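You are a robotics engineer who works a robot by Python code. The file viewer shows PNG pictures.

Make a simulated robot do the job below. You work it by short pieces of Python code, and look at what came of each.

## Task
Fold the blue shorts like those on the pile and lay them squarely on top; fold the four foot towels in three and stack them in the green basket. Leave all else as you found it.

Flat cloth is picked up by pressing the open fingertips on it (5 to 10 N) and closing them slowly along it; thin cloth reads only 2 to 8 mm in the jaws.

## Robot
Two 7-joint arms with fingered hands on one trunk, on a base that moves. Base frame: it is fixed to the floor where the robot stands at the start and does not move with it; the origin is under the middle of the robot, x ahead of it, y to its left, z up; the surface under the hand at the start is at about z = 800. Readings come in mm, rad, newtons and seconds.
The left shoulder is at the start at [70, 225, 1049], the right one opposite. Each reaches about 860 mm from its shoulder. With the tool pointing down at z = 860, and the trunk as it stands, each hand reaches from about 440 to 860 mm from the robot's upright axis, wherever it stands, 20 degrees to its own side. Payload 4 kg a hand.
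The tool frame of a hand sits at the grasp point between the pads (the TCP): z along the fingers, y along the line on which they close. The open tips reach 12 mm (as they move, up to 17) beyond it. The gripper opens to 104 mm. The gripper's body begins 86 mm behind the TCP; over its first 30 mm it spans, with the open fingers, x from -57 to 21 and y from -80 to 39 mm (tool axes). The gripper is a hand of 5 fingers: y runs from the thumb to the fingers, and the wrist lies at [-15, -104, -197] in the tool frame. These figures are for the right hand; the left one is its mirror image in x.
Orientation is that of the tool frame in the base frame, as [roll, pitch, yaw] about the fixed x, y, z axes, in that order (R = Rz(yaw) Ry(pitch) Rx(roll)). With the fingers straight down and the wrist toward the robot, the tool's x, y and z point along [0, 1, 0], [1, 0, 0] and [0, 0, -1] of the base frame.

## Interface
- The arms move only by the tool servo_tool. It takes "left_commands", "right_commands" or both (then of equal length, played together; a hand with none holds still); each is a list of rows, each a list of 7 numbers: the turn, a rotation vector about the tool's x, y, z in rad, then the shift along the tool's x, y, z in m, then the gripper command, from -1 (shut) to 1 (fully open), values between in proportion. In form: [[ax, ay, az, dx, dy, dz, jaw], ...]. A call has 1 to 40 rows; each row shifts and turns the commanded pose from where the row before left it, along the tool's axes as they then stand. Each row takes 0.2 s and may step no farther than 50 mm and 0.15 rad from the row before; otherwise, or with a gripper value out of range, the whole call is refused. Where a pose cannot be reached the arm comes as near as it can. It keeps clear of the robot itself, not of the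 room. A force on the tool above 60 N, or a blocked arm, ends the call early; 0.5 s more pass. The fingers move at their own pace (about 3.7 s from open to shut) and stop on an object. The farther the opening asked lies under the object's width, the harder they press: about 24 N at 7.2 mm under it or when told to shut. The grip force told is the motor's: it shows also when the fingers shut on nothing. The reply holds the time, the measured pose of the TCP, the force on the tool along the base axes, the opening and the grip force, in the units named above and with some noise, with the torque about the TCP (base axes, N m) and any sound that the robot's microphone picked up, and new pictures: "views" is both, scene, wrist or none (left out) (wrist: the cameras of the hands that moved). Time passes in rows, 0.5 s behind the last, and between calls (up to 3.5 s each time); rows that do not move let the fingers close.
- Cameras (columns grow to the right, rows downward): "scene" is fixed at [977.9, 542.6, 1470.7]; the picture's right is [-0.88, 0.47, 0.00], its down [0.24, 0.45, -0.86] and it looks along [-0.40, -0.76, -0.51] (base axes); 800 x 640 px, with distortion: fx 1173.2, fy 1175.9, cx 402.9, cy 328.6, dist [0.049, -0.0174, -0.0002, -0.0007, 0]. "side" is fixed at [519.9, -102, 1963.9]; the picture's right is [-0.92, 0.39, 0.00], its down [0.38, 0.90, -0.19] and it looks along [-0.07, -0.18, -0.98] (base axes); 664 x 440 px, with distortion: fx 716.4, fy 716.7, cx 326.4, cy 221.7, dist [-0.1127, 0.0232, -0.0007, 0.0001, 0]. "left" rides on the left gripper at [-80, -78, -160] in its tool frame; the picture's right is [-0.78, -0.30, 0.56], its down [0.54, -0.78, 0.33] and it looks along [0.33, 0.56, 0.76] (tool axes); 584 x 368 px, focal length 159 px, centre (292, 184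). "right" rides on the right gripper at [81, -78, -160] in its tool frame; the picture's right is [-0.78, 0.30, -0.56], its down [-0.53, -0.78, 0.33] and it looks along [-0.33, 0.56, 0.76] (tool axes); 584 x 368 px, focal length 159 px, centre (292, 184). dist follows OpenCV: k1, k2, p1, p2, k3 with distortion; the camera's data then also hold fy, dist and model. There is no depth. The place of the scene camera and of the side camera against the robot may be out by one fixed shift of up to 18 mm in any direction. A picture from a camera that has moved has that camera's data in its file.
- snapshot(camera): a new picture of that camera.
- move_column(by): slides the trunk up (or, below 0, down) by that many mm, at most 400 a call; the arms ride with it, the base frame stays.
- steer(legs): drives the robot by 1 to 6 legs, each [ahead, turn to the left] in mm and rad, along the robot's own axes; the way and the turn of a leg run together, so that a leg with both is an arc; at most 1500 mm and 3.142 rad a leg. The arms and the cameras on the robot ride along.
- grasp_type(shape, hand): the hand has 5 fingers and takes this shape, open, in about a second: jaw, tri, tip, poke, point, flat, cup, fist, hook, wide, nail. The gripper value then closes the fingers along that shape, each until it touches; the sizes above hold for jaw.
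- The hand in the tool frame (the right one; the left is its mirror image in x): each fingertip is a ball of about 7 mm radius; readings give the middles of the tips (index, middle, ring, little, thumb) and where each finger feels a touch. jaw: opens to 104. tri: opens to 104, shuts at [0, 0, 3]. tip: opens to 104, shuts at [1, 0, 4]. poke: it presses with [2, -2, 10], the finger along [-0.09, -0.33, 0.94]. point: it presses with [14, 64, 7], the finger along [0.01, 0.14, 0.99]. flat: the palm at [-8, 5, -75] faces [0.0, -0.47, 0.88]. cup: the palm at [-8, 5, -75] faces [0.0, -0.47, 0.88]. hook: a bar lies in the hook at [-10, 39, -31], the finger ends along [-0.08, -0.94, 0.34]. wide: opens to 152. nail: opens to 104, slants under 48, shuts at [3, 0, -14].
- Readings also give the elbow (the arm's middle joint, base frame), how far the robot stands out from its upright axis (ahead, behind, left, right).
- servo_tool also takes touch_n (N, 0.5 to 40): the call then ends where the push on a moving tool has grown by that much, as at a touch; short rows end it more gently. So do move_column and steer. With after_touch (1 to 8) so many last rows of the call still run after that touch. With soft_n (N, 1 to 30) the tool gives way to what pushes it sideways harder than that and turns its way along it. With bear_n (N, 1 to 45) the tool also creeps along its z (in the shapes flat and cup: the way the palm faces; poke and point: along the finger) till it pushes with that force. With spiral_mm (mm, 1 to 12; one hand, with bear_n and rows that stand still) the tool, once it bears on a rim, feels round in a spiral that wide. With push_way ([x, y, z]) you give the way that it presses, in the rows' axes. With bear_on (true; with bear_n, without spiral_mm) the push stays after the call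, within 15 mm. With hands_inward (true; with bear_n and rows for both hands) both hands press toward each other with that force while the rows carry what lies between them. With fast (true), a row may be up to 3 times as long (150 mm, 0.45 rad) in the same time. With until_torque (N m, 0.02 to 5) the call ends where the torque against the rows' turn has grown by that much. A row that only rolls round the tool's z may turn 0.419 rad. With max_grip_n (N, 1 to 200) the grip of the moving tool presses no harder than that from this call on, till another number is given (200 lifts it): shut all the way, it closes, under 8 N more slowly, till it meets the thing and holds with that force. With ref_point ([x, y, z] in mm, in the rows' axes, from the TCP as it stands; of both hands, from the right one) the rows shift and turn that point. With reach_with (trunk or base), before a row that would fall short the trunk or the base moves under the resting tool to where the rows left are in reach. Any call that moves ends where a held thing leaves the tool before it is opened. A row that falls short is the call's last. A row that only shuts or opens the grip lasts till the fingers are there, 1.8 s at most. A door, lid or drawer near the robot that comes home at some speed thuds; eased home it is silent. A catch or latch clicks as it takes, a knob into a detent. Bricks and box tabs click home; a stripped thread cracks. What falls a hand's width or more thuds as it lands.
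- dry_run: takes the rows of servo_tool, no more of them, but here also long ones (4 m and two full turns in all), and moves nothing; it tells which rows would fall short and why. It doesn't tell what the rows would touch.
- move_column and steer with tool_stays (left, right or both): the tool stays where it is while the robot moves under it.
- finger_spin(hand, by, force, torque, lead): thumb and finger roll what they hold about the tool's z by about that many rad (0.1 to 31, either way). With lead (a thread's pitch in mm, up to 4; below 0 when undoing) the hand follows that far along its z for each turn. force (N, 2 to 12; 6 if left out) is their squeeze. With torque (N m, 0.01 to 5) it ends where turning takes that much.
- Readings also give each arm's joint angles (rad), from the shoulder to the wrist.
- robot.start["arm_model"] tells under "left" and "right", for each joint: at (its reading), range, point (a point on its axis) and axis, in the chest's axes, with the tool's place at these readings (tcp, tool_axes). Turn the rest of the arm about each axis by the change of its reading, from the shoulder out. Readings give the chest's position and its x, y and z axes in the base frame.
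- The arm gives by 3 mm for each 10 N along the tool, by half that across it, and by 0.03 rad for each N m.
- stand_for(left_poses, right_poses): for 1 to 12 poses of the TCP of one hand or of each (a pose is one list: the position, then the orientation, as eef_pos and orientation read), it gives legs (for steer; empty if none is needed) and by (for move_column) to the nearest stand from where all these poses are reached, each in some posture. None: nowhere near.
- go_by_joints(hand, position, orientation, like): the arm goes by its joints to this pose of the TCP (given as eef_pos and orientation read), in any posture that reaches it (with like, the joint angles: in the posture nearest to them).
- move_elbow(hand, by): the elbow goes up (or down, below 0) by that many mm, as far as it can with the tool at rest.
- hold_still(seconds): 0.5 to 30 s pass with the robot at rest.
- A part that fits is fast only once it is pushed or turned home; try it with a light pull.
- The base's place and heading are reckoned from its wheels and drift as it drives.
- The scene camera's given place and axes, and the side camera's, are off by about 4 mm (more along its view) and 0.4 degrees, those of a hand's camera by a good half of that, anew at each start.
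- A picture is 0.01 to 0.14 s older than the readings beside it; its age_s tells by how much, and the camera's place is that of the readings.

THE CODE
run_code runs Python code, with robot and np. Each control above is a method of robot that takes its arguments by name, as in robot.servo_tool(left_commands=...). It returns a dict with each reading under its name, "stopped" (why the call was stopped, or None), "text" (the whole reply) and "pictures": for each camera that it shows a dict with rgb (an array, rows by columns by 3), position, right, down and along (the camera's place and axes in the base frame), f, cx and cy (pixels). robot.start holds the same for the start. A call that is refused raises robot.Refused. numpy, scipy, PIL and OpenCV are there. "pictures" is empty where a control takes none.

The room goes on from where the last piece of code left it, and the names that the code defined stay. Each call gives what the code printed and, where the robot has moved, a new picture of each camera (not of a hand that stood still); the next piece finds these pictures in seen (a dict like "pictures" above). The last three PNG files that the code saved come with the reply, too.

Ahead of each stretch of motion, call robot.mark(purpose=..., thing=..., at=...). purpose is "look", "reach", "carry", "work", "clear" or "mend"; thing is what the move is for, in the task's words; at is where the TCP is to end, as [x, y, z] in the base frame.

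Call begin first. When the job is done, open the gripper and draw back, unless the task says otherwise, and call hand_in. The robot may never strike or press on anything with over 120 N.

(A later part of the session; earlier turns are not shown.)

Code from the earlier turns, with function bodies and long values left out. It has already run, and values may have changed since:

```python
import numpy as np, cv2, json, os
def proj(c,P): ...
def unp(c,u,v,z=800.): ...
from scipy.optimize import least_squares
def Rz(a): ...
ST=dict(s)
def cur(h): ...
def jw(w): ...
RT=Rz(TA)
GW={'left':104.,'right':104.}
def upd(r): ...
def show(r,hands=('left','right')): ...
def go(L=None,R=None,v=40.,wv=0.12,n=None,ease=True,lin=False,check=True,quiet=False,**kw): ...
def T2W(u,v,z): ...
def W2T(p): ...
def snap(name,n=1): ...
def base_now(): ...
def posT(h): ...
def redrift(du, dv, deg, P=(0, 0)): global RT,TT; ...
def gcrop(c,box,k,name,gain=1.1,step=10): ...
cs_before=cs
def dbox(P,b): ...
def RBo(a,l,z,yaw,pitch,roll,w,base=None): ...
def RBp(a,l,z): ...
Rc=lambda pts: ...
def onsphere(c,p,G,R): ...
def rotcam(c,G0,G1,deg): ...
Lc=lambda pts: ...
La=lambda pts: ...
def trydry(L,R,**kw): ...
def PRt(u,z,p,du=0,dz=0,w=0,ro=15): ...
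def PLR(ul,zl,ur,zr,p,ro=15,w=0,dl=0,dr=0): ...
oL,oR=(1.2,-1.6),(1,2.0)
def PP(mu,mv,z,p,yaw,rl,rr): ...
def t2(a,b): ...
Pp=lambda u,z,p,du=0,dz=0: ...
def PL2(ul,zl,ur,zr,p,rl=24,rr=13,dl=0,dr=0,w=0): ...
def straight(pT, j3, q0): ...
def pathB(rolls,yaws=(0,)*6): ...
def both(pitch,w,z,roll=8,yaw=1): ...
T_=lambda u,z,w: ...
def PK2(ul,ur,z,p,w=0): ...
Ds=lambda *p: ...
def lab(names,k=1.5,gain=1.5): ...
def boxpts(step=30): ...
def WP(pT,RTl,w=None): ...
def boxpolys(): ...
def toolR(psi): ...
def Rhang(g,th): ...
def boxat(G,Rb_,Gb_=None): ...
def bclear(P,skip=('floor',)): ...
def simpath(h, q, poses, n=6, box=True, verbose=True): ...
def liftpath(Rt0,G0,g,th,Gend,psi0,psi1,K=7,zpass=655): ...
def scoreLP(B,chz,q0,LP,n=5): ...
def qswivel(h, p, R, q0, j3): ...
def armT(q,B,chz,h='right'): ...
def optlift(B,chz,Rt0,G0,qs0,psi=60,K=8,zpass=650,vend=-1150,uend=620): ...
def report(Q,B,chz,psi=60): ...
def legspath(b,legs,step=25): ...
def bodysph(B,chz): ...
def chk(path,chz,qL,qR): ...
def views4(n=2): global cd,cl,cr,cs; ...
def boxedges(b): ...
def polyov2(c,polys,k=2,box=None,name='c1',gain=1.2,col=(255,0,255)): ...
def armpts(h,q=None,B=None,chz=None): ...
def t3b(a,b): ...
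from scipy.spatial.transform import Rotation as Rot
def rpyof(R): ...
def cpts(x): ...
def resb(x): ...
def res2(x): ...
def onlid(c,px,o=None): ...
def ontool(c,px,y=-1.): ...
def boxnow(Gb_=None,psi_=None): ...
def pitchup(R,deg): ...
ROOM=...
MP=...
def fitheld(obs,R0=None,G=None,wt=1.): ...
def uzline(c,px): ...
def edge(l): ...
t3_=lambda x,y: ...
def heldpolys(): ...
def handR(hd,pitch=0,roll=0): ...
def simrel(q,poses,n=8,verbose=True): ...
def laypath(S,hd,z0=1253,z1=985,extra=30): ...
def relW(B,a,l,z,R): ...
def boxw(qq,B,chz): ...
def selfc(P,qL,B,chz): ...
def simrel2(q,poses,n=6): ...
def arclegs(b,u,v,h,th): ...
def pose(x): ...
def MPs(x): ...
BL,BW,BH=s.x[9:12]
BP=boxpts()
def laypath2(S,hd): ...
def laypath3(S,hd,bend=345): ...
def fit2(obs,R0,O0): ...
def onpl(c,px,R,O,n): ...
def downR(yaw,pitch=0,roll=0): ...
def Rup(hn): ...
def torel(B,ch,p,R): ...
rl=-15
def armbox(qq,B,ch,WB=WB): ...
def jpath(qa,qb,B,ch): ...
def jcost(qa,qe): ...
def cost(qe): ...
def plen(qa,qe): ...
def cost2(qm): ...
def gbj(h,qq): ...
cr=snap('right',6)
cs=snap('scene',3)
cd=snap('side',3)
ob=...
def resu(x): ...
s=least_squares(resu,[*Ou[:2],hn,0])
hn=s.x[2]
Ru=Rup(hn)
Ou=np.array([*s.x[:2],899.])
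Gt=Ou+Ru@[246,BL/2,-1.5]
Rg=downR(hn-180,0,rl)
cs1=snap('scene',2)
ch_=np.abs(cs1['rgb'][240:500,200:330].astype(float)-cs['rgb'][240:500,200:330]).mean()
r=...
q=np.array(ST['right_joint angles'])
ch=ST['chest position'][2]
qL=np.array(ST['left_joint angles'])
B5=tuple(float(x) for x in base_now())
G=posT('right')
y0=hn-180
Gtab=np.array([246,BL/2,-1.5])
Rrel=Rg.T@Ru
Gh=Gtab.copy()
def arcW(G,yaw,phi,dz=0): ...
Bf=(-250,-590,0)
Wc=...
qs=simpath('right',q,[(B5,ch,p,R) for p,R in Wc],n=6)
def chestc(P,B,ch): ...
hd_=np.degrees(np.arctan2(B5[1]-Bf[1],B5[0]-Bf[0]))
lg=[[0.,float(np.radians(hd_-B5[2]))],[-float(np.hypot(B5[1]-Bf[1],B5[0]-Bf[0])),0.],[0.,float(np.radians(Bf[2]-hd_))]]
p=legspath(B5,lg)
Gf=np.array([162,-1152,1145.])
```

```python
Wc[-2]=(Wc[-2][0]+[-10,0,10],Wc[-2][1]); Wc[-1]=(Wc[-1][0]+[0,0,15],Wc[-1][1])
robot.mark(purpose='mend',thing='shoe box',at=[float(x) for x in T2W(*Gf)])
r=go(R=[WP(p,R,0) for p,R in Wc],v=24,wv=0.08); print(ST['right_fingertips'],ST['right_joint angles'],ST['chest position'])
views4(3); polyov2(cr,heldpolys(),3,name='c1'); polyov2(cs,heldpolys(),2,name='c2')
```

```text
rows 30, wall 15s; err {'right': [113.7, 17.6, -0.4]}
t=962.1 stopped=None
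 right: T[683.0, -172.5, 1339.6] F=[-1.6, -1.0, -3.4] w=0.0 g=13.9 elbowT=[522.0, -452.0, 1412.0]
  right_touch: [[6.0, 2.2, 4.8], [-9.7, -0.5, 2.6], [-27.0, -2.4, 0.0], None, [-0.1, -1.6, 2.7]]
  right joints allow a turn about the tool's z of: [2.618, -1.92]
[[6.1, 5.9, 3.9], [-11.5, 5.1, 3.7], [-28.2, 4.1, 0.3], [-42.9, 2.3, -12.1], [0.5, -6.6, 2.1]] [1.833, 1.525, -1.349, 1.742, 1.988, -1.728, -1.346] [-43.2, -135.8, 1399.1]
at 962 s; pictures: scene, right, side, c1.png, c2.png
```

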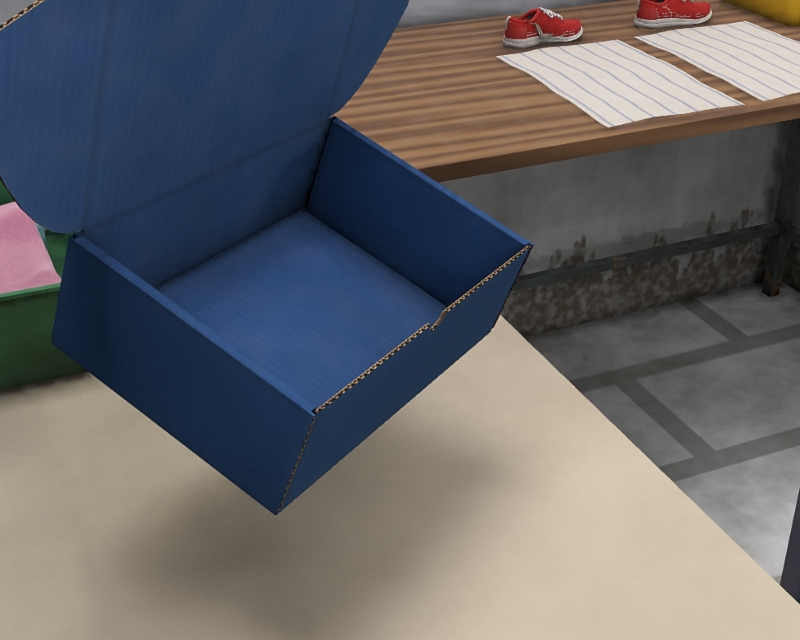

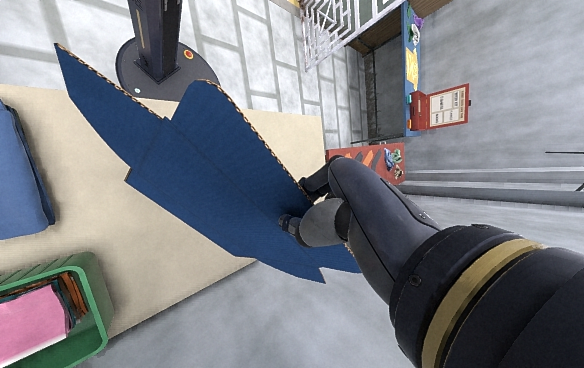

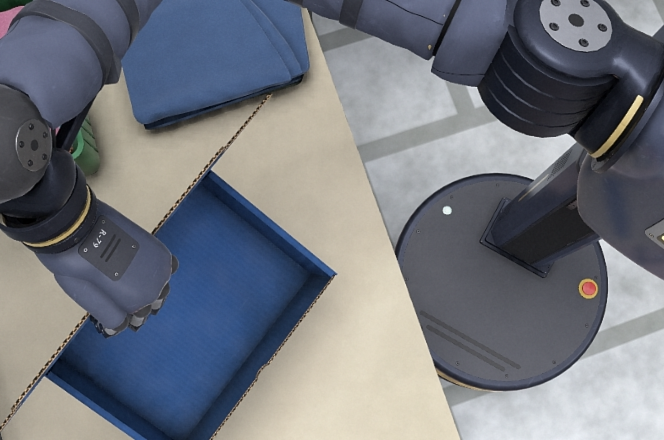

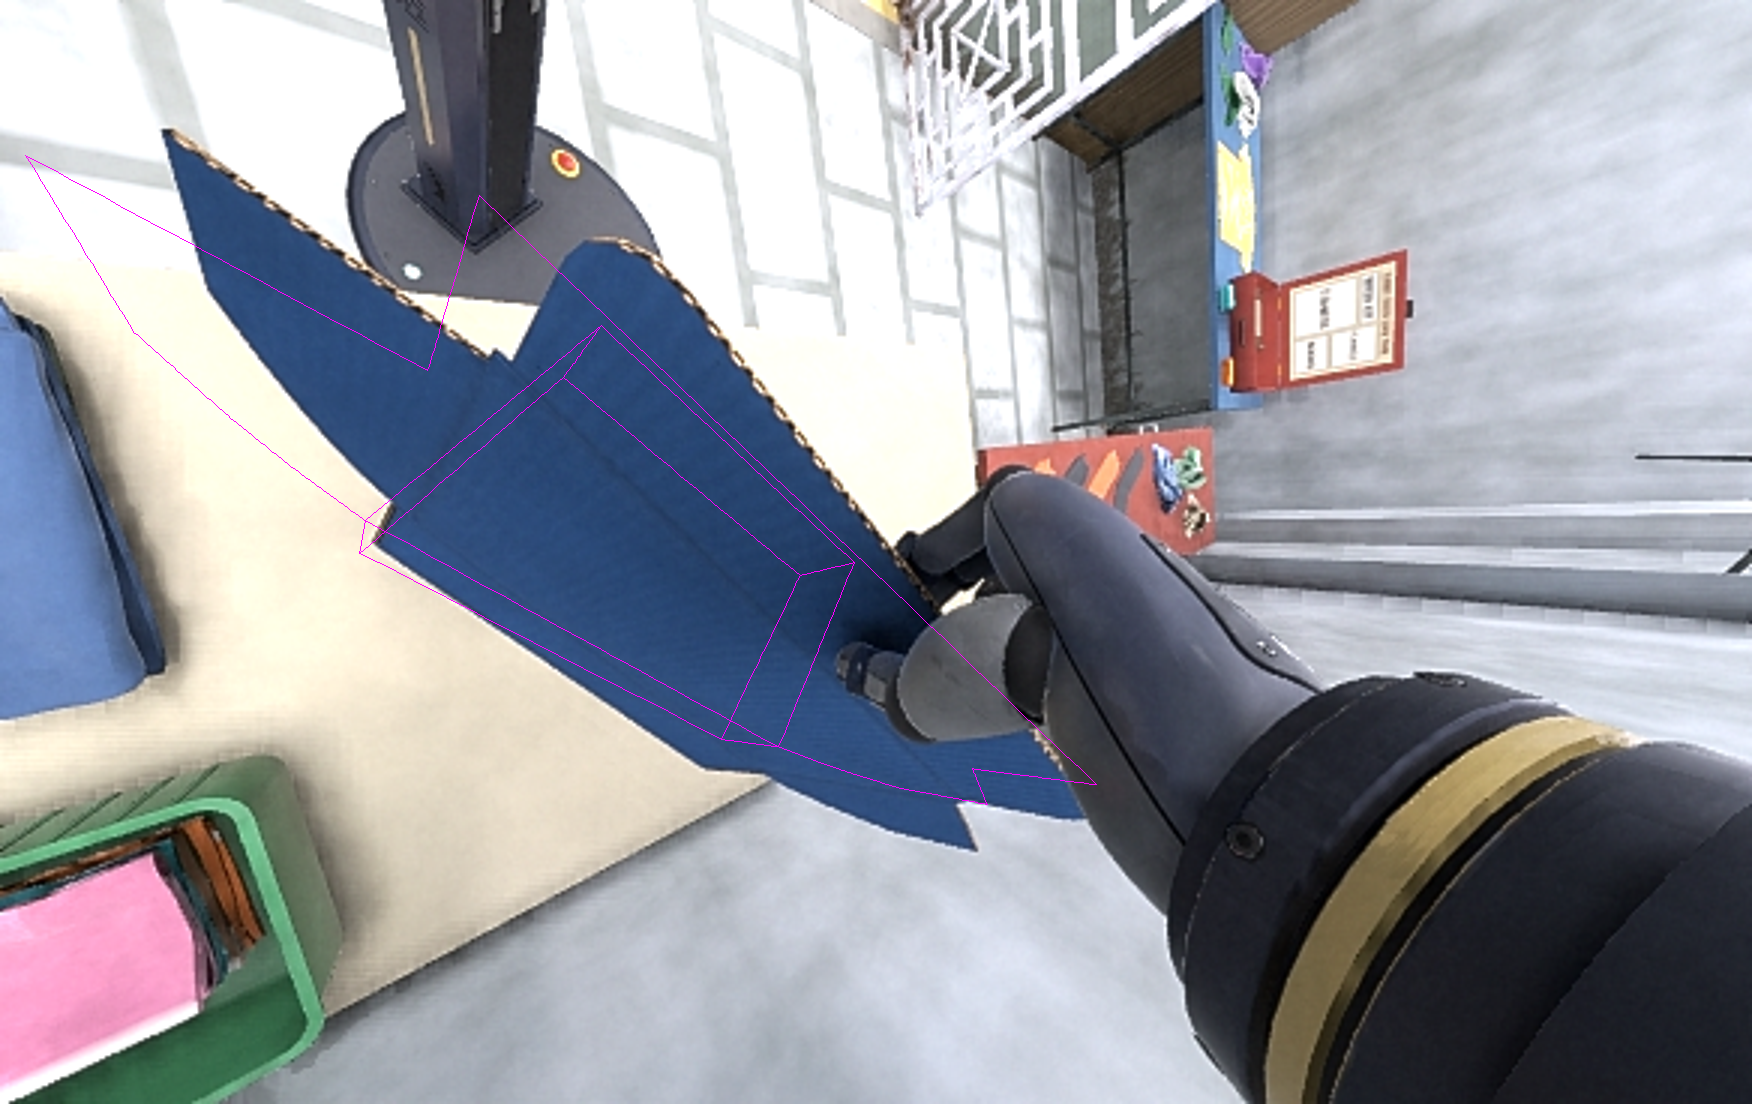

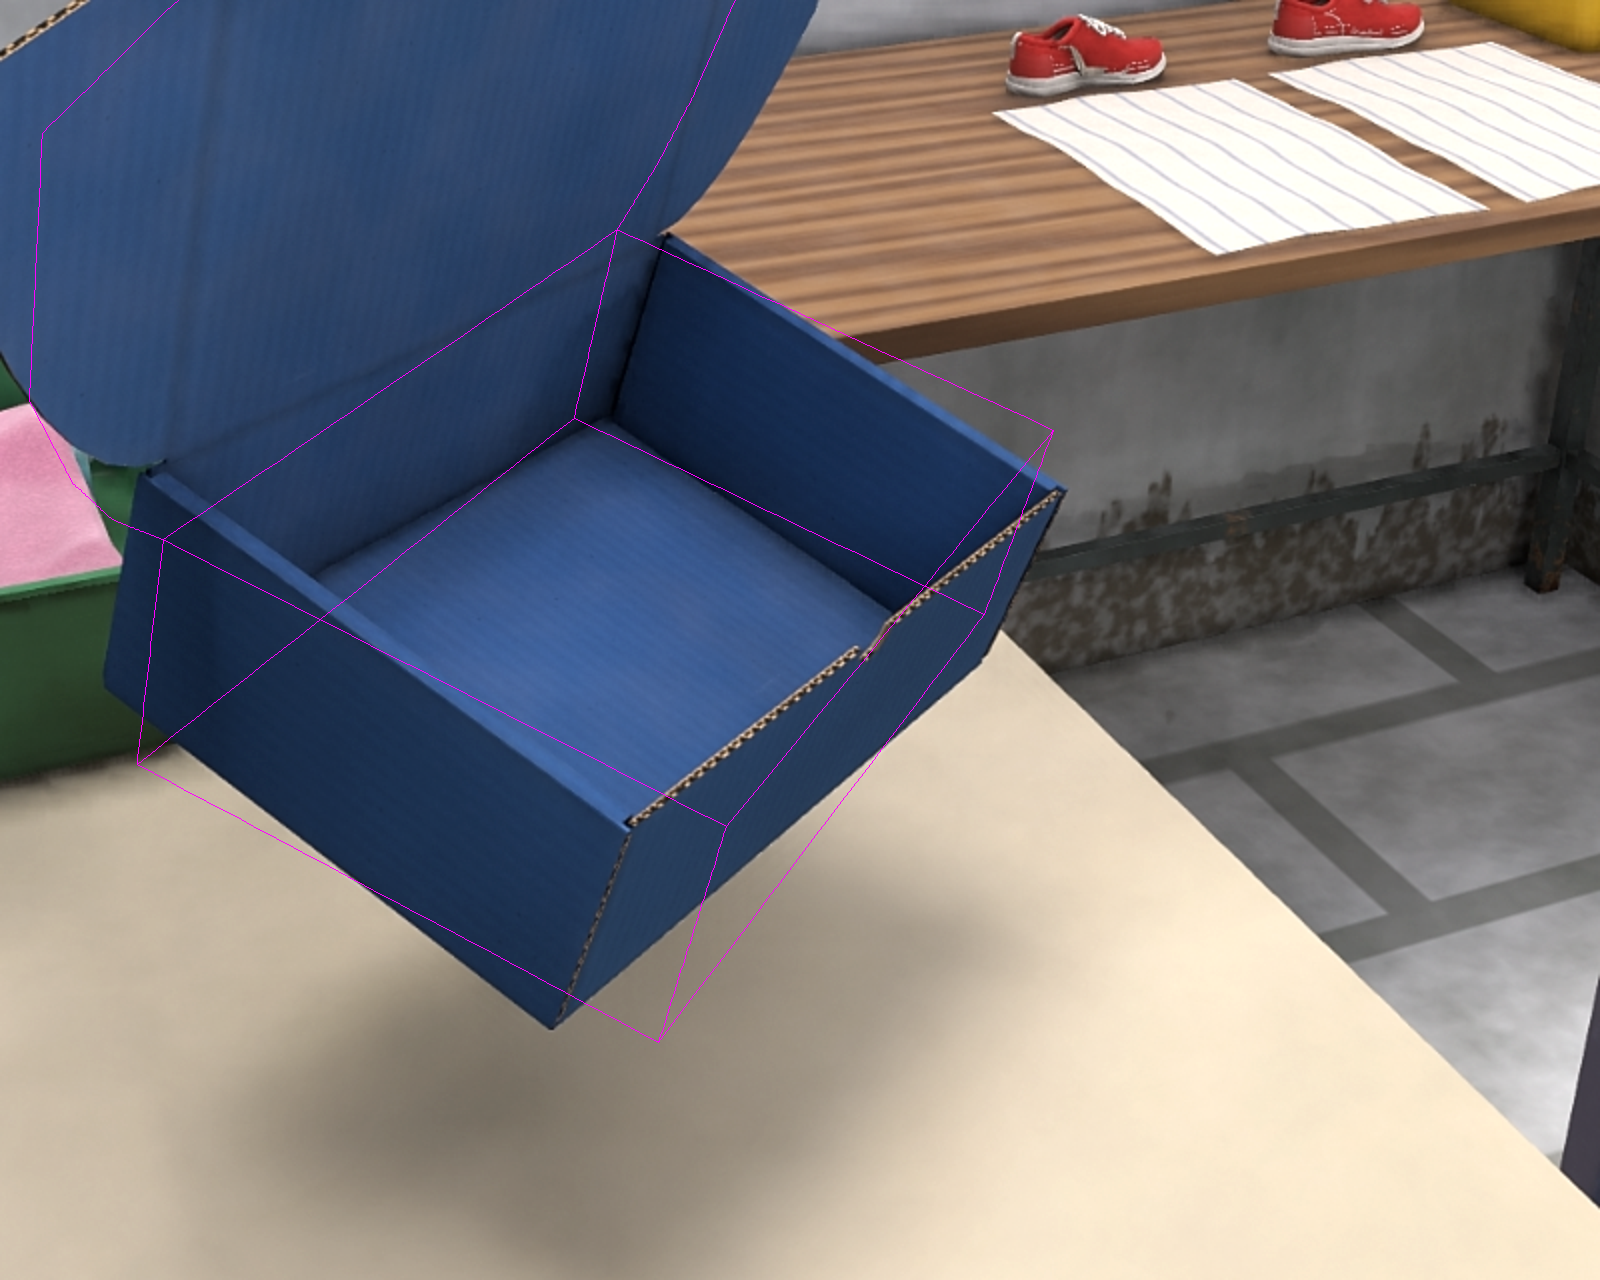

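```python
MP.update(h0=(0,0,0),hF0=(0,BL,0),bnF=(-BH,BL,-BW))
pT=posT('right'); RTl=RT.T@cur('right')[1]
Rq,Oq=fit2([('h0',cs,(74,236)),('tn',cs,(52,341)),('bn',cs,(277,514)),('rn',cs,(314,413)),('rnF',cs,(533,245)),('bnF',cs,(493,329)),('hF0',cs,(335,116))],RTl@Rrel,pT-RTl@Rrel@Gh)
print('heading n',np.degrees(np.arctan2(Rq[1,2],Rq[0,2])).round(1),'tilt',np.degrees(np.arcsin(Rq[2,2])).round(1),'a slope',np.degrees(np.arcsin(Rq[2,1])).round(1),'tool yaw',np.degrees(np.arctan2(RTl[1,1],RTl[0,1])).round(1),'low',(BP@Rq.T+Oq)[:,2].min().round())
Rrel=RTl.T@Rq; BDh=(boxpts(25)-Gh)@Rrel.T; q=np.array(ST['right_joint angles'])
p=legspath(B5,lg); print(chk(p,ch,qL,q),min(bclear(boxw(q,b,ch)) for b in p))
r=upd(robot.steer(legs=lg)); print(base_now()); show(r); print(ST['right_fingertips'])
views4(3); polyov2(cs,heldpolys(),3,(240,0,700,260),name='c2'); polyov2(cr,heldpolys()+ROOM,3,name='c1')
```

```text
res [-0.3 -0.   0.1  0.3 -0.3 -0.1  0.3  0.   0.1 -0.4 -0.5  0.2  0.6  0.1]
TCP in box [246.7 135.1  10. ] 
 [[-0.24 -0.81  0.53]
 [ 0.25 -0.58 -0.77]
 [ 0.94 -0.05  0.34]]
heading n -55.3 tilt 20.2 a slope -2.7 tool yaw 133.1 low 930.0
[(79, ('B', 'sideTop'), (-250, -590, 56))] (79, 'pile')
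(np.float64(-235.9), np.float64(-581.0), np.float64(-1.56))
t=969.2 stopped=None
 left: T[119.6, -21.3, 1330.0] F=[-2.7, -0.5, 0.2] w=45.2 g=0.1 elbowT=[-302.0, -80.0, 1508.0]
 right: T[162.1, -1052.1, 1339.8] F=[-0.3, -0.6, -1.6] w=0.0 g=14.3 elbowT=[-148.0, -1137.0, 1412.0]
  right_touch: [[6.0, 1.4, 3.0], [-10.0, -0.4, 2.8], [-27.1, -2.0, -0.7], [-41.1, -3.3, -13.4], [0.2, -2.3, 3.5]]
[[6.1, 5.9, 3.9], [-11.5, 5.1, 3.7], [-27.9, 4.4, -0.4], [-41.7, 3.1, -12.5], [0.5, -6.6, 2.1]]
at 969 s; pictures: scene, right, left, side, c2.png, c1.png
```

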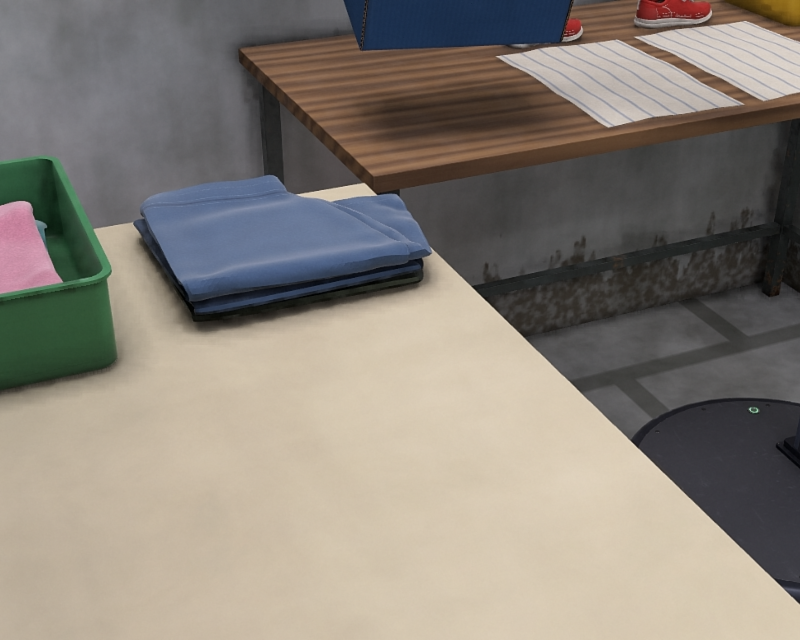

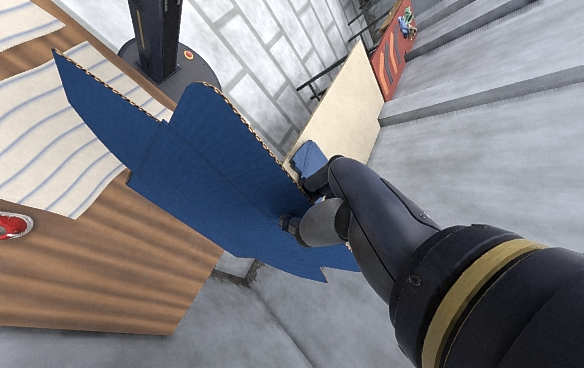

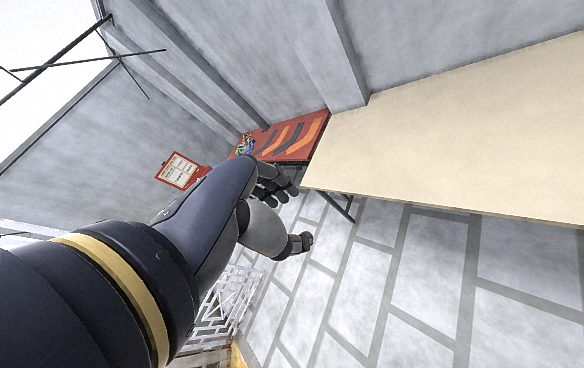

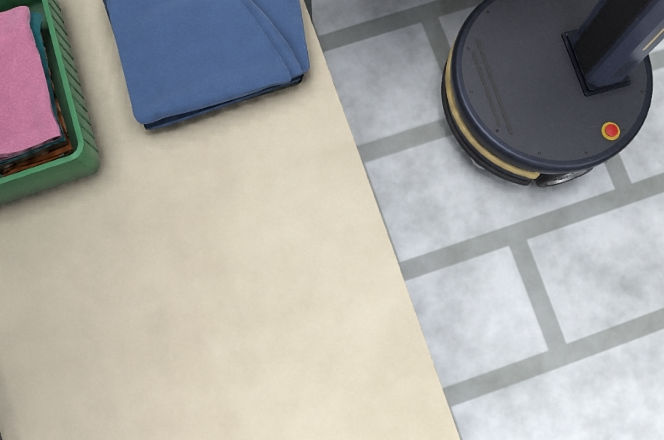

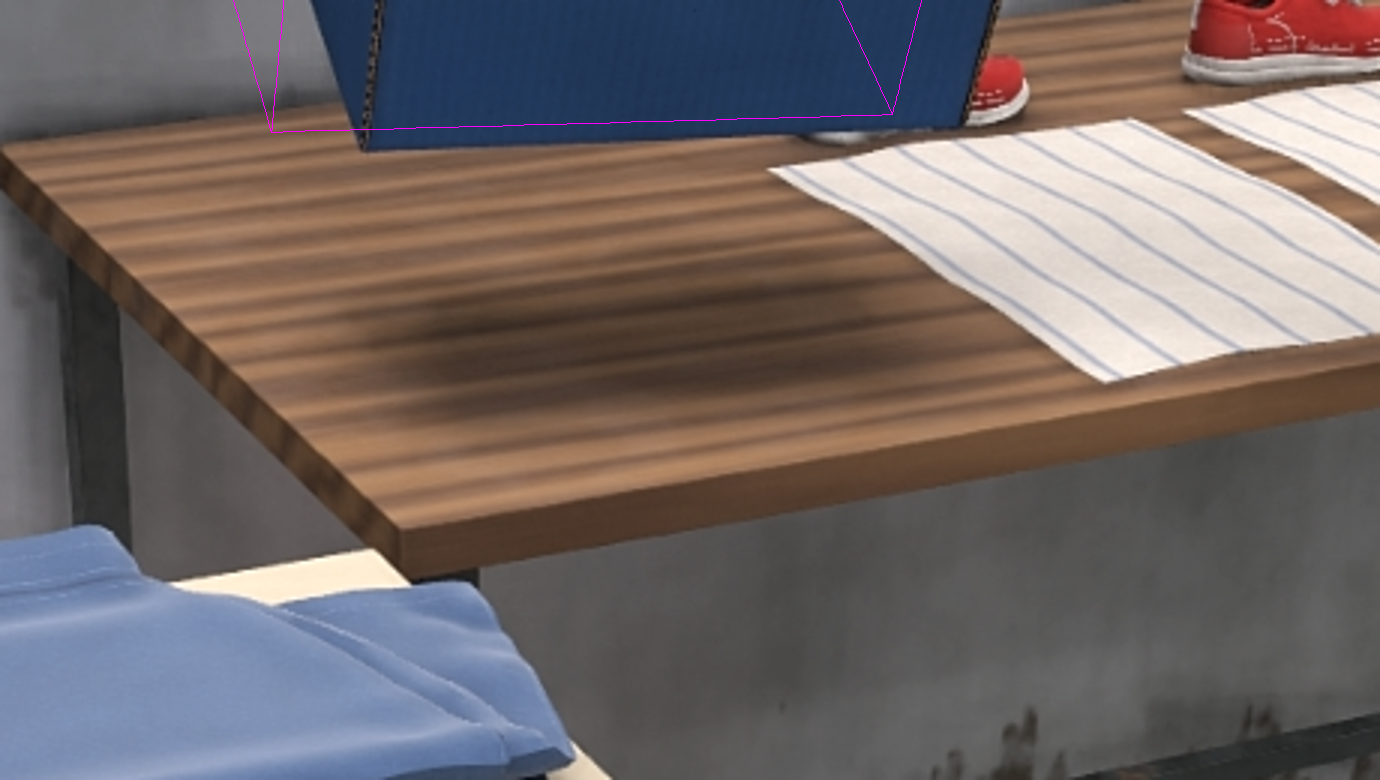

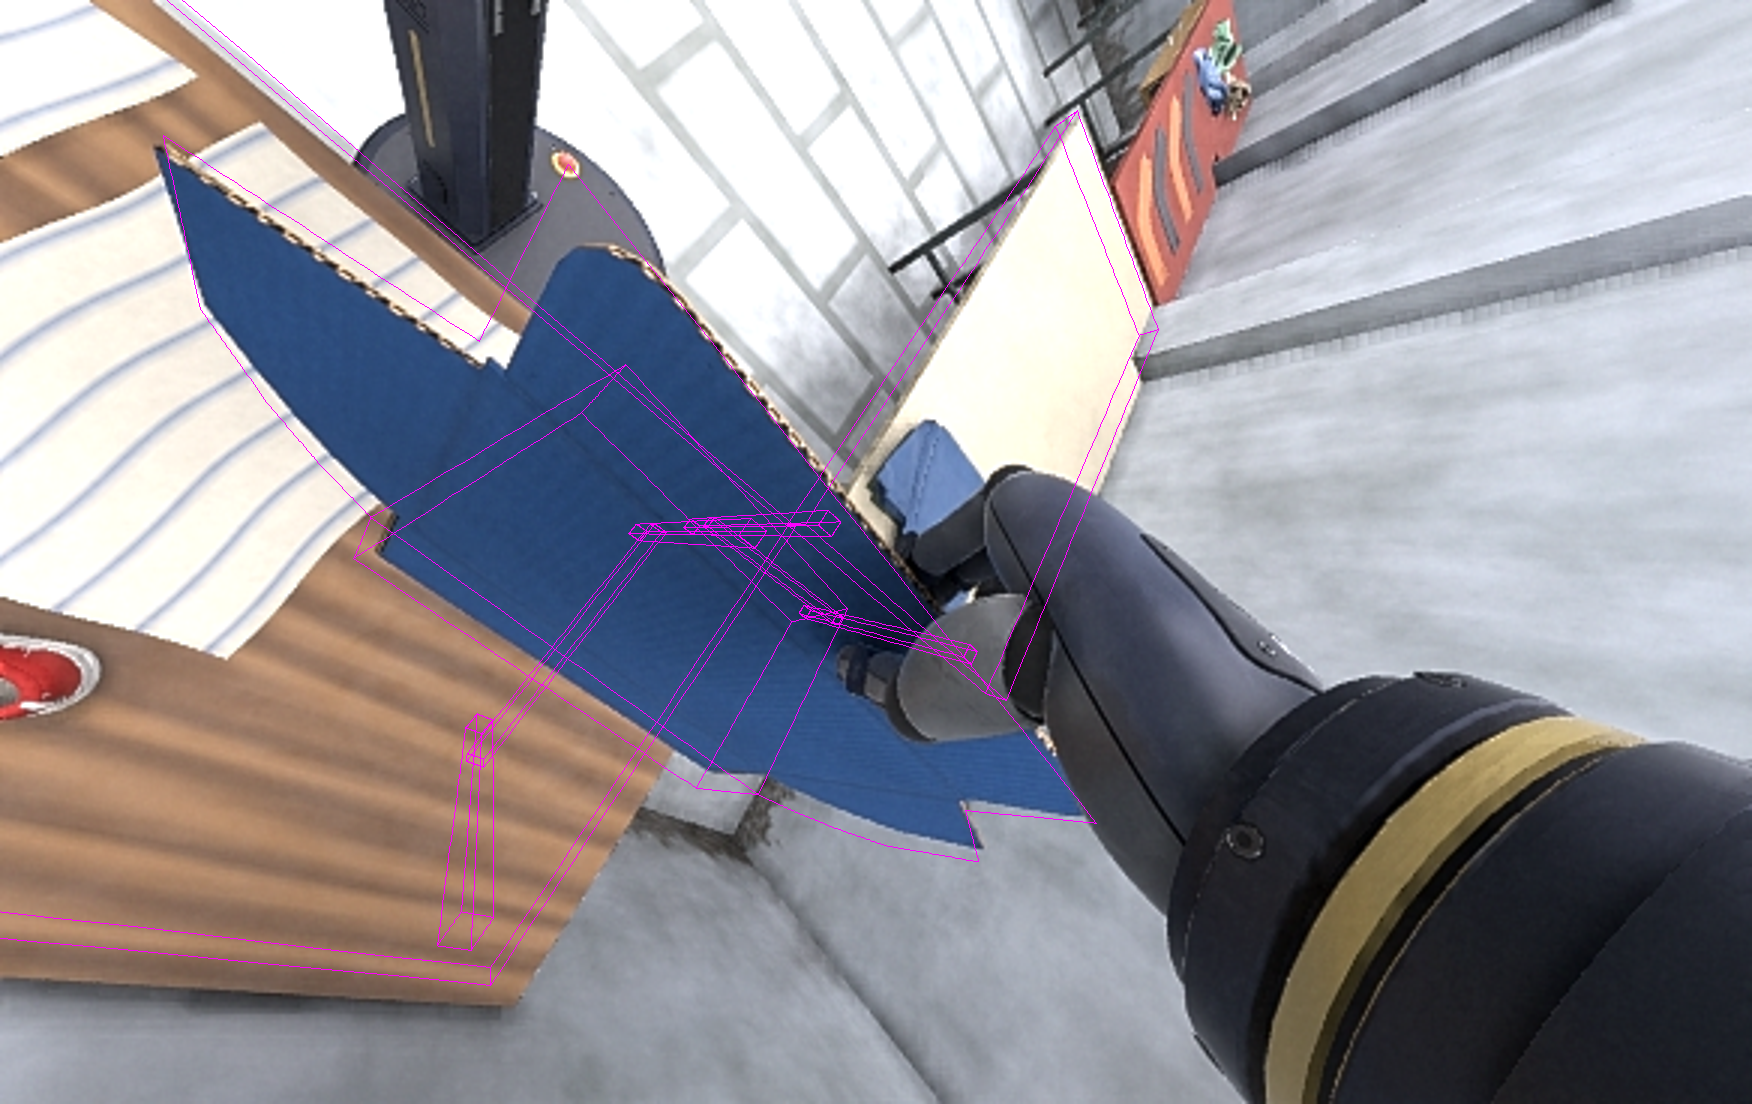

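```python
cr=snap('right',6); cs=snap('scene',4)
prs=[((239,49),(519,1005)),((496.5,56.3),(228,659)),((744,104.5),(260,122)),((765,100.5),(197,76))]
X=np.array([unp(cs,*a,800)[:2] for a,b in prs]); Y=np.array([unp(cr,*(np.array(t3_(*b))-oR),800)[:2] for a,b in prs]); print(X.round(),Y.round(),(Y-X).round())
print('table end line',[unp(cr,*(np.array(t3_(*b))-oR),800).round().tolist() for b in ((670,752),(600,868))],'front',[unp(cr,*(np.array(t3_(*b))-oR),800).round().tolist() for b in ((150,0),(360,168),(520,305))],'main edge',[unp(cr,*(np.array(t3_(*b))-oR),800).round().tolist() for b in ((860,470),(960,300))])
print('scene front/end',[unp(cs,*a,800).round().tolist() for a in ((373.5,176),(600,142),(305,110))])
import pickle
c0=cs_before if 'cs_before' in globals() else None
print('orig corners',[unp(cs,*a,800).round().tolist() for a in ((370,150.5),(554.5,121.5),(322,106.5))])
gcrop(cr,(0,200,260,368),6,'c1')
```

```text
[[  353. -1508.]
 [  -72. -1280.]
 [ -327.  -885.]
 [ -370.  -887.]] [[  386. -1526.]
 [  -38. -1287.]
 [ -298.  -886.]
 [ -336.  -889.]] [[ 34. -18.]
 [ 34.  -7.]
 [ 29.  -1.]
 [ 35.  -3.]]
table end line [[371.0, -1217.0, 800.0], [378.0, -1371.0, 800.0]] front [[-381.0, -864.0, 800.0], [-243.0, -858.0, 800.0], [-90.0, -859.0, 800.0]] main edge [[381.0, -683.0, 800.0], [362.0, -224.0, 800.0]]
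scene front/end [[346.0, -850.0, 800.0], [-22.0, -835.0, 800.0], [347.0, -1148.0, 800.0]]
orig corners [[315.0, -942.0, 800.0], [-2.0, -941.0, 800.0], [316.0, -1153.0, 800.0]]
at 969 s; pictures: c1.png
```

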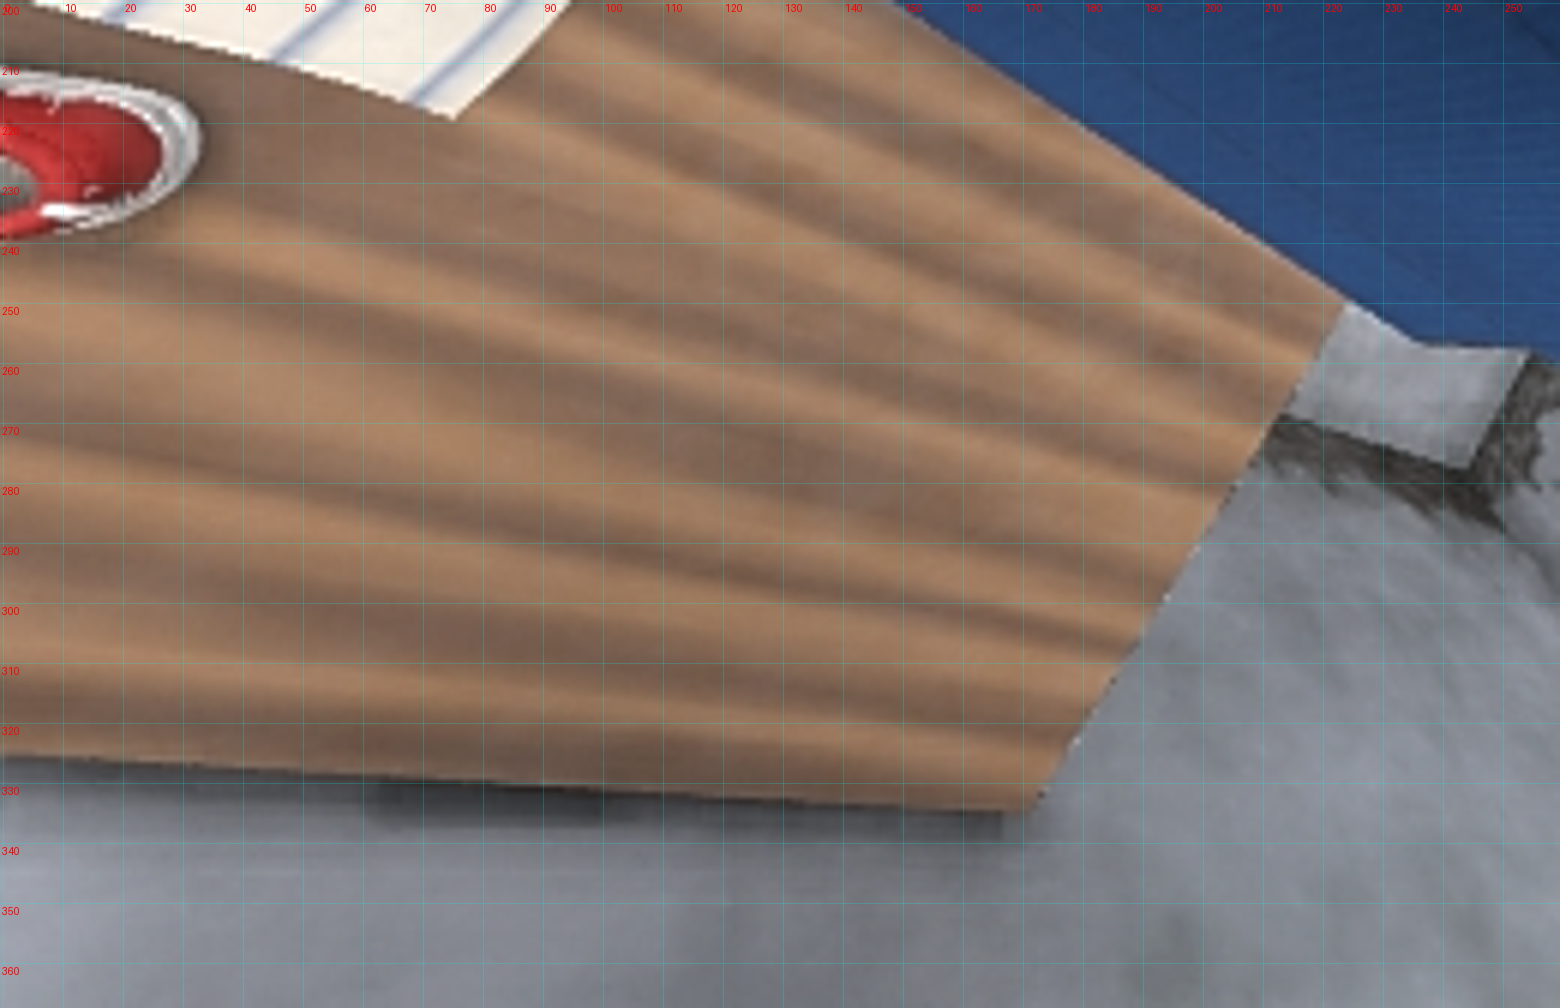

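```python
redrift(30,-8,0); cr=snap('right',6); pT=posT('right'); RTl=RT.T@cur('right')[1]; Bf=tuple(float(x) for x in base_now()); print(Bf,pT.round(1))
MP.update(innF2=(197,BL-10,0))
ob=[('flF',cr,t3_(156,148)),('fcF',cr,t3_(202,300)),('tnF0',cr,t3_(380,552)),('fl',cr,t3_(981,848)),('tn',cr,t3_(712,770)),('h0',cr,t3_(765,775)),('hF0',cr,t3_(392,512)),('bn',cs,(360.5,50)),('bnF',cs,(561,42))]
Rq,Oq,Gq=fitheld(ob,R0=RTl@Rrel,G=Gh,wt=0.6)
print('heading n',np.degrees(np.arctan2(Rq[1,2],Rq[0,2])).round(1),'tilt',np.degrees(np.arcsin(Rq[2,2])).round(1),'a slope',np.degrees(np.arcsin(Rq[2,1])).round(1),'tool yaw',np.degrees(np.arctan2(RTl[1,1],RTl[0,1])).round(1))
print({k:(Rq@MP[k]+Oq).round().tolist() for k in ('bn','bnF','tn','tnF0')})
polyov2(cr,[p@Rq.T+Oq for p in boxpolys()]+ROOM,3,name='c1')
```

```text
(-265.9, -573.0, -1.56) [  132.1 -1044.1  1339.8]
res [ 0.5  1.7 -0.5  1.4 -0.5 -1.1 -2.6 -1.3 -0.2  0.2  1.1  0.7 -1.5 -1.3
 -1.7 -3.9  3.1 -0.3  0.1 -0.8  2.5]
G [247.5 151.4   2.2] box axes in tool [[-0.23, 0.03, -0.97], [0.97, 0.12, -0.23], [0.11, -0.99, -0.06]]
heading n -98.8 tilt 17.5 a slope -3.5 tool yaw 88.4
{'bn': [319.0, -968.0, 952.0], 'bnF': [-0.0, -925.0, 933.0], 'tn': [289.0, -1169.0, 1017.0], 'tnF0': [-31.0, -1126.0, 997.0]}
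at 969 s; pictures: c1.png
```

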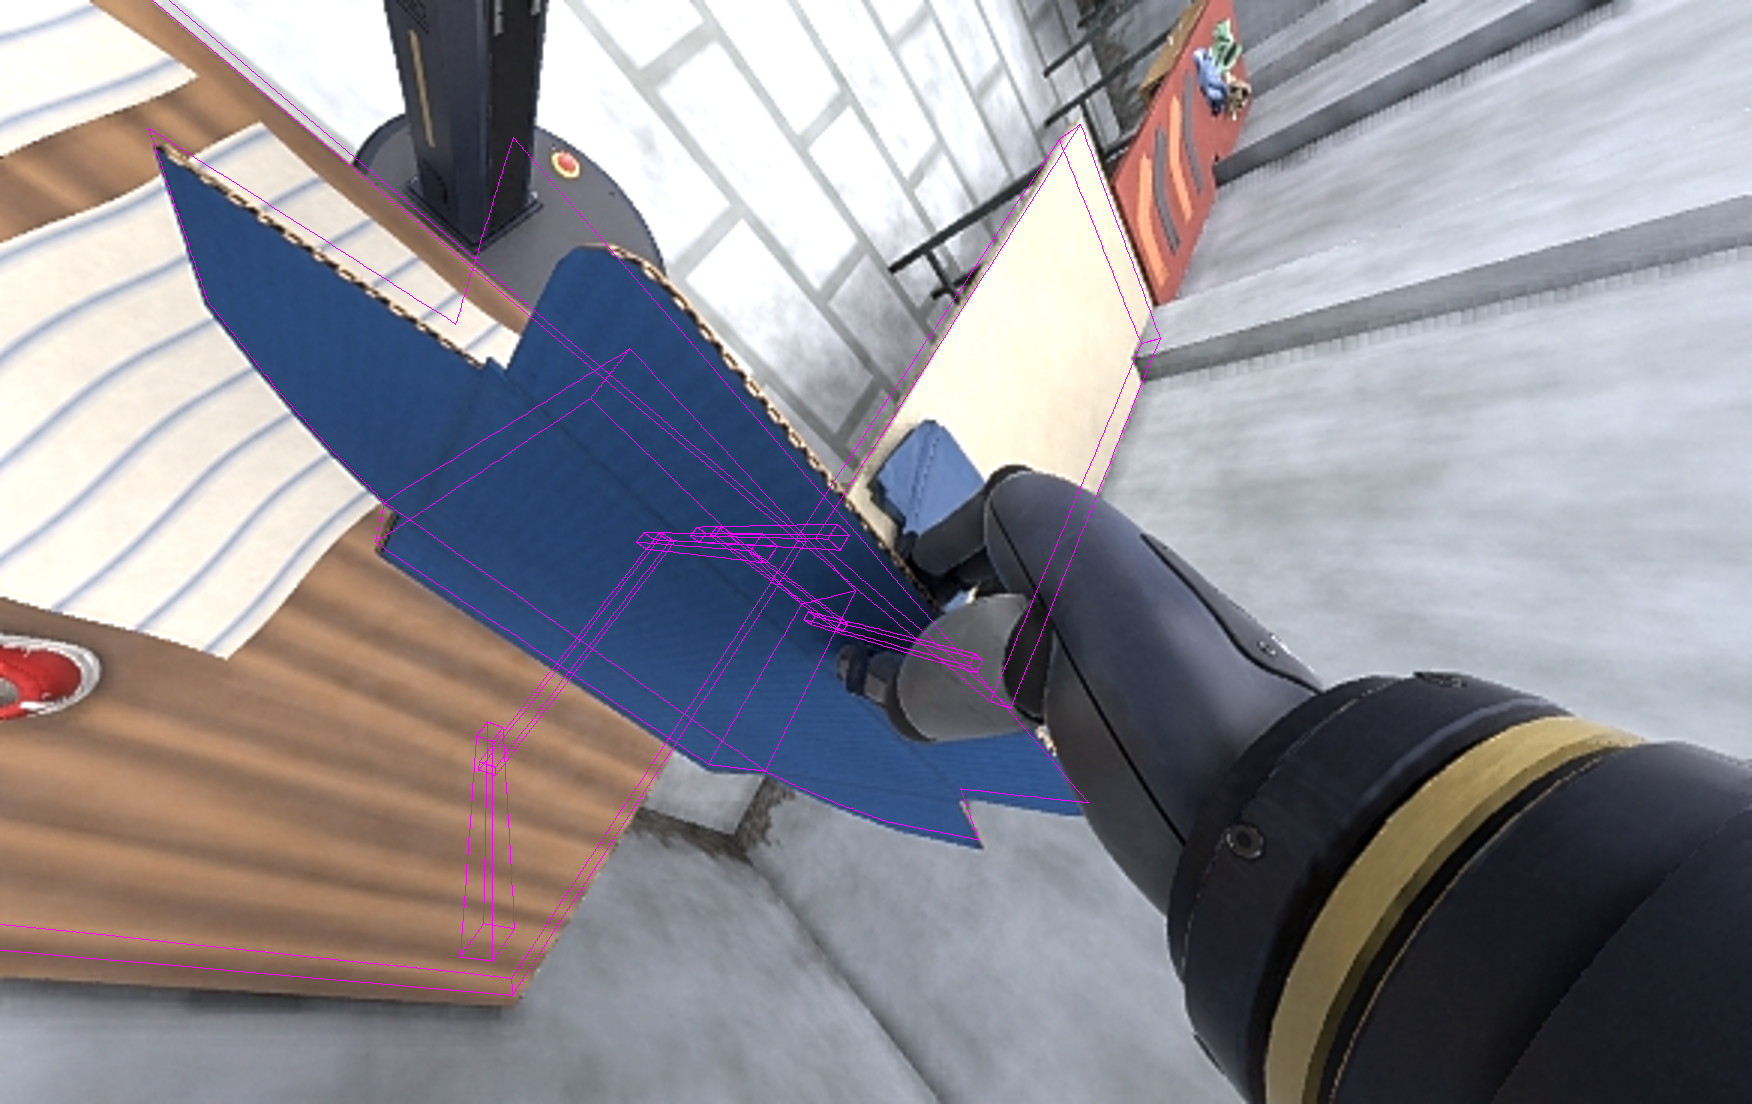

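```python
Rrel=RTl.T@Rq; Gh=Gq.copy(); Gh[2]=0; BDh=(boxpts(25)-Gh)@Rrel.T
Fb=np.array([-BH,BL/2,-BW]); Ft=np.array([157.,-941,800]); hnf=-90.3
def setW(tilt,dz,F=None,hn_=None):
    R0=Rup(hnf if hn_ is None else hn_); R=Rot.from_rotvec(R0[:,1]*np.radians(tilt)).as_matrix()@R0
    if R[2,2]*tilt<0: R=Rot.from_rotvec(-R0[:,1]*np.radians(tilt)).as_matrix()@R0
    return (Ft if F is None else F)+[0,0,dz]+R@(Gh-Fb),R@Rrel.T
q=np.array(ST['right_joint angles']); ch=ST['chest position'][2]
Ws=[setW(17.5,75),setW(17.5,22),setW(17.5,0),setW(9,0),setW(0,0)]
simpath('right',q,[(Bf,ch,p,R) for p,R in Ws]+[(Bf,ch,Ws[-1][0]-Ws[-1][1][:,2]*120,Ws[-1][1])],n=4)
print(trydry(None,[WP(p,R,0) for p,R in Ws]))
robot.mark(purpose='mend',thing='shoe box',at=[float(x) for x in T2W(*Ws[-1][0])])
r=go(R=[WP(p,R,0) for p,R in Ws[:2]],v=18,wv=0.04)
cs=snap('scene',4); cr=snap('right',4)
TG=[p@Rup(hnf).T+(Ft-Rup(hnf)@Fb) for p in boxpolys()[:1]]
polyov2(cs,heldpolys()+TG,4,(270,0,620,200),name='c1',gain=1.5)
```

```text
0 [167, -1040, 1270] [1.71, 1.44, -1.45, 1.65, 1.98, -1.62, -1.54] e0/0.00 dq0.05 elb [-151, -1126, 1410] (327, 'wallR') 
1 [167, -1040, 1217] [1.62, 1.47, -1.52, 1.68, 1.96, -1.48, -1.59] e0/0.00 dq0.03 elb [-159, -1127, 1403] (329, 'wallR') 
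2 [167, -1040, 1195] [1.58, 1.48, -1.55, 1.69, 1.95, -1.42, -1.62] e0/0.00 dq0.01 elb [-160, -1128, 1400] (328, 'wallR') 
3 [166, -1097, 1176] [1.53, 1.47, -1.57, 1.39, 2.13, -1.47, -1.92] e0/0.00 dq0.08 elb [-158, -1127, 1397] (294, 'wallR') 
4 [166, -1154, 1147] [1.43, 1.35, -1.61, 0.95, 2.33, -1.62, -2.24] e0/0.00 dq0.13 elb [-122, -1120, 1386] (206, 'wallR') 
5 [139, -1161, 1263] [1.68, 1.44, -1.5, 1.03, 2.21, -1.87, -2.03] e0/0.00 dq0.07 elb [-148, -1126, 1407] (199, 'wallR') 
(12, 'every row is in reach')
rows 10, wall 5s; err {'right': [83.3, 25.2, -0.5]}
t=971.6 stopped=None
 right: T[166.7, -1040.4, 1216.1] F=[-1.7, -1.4, -2.1] w=0.0 g=13.5 elbowT=[-159.0, -1127.0, 1401.0]
  right_touch: [[5.8, 1.6, 4.0], [-9.5, 1.0, 3.0], [-26.2, -2.4, 0.2], None, [0.2, -1.3, 2.6]]
  right joints allow a turn about the tool's z of: [3.84, -1.92]
at 972 s; pictures: scene, right, side, c1.png
```

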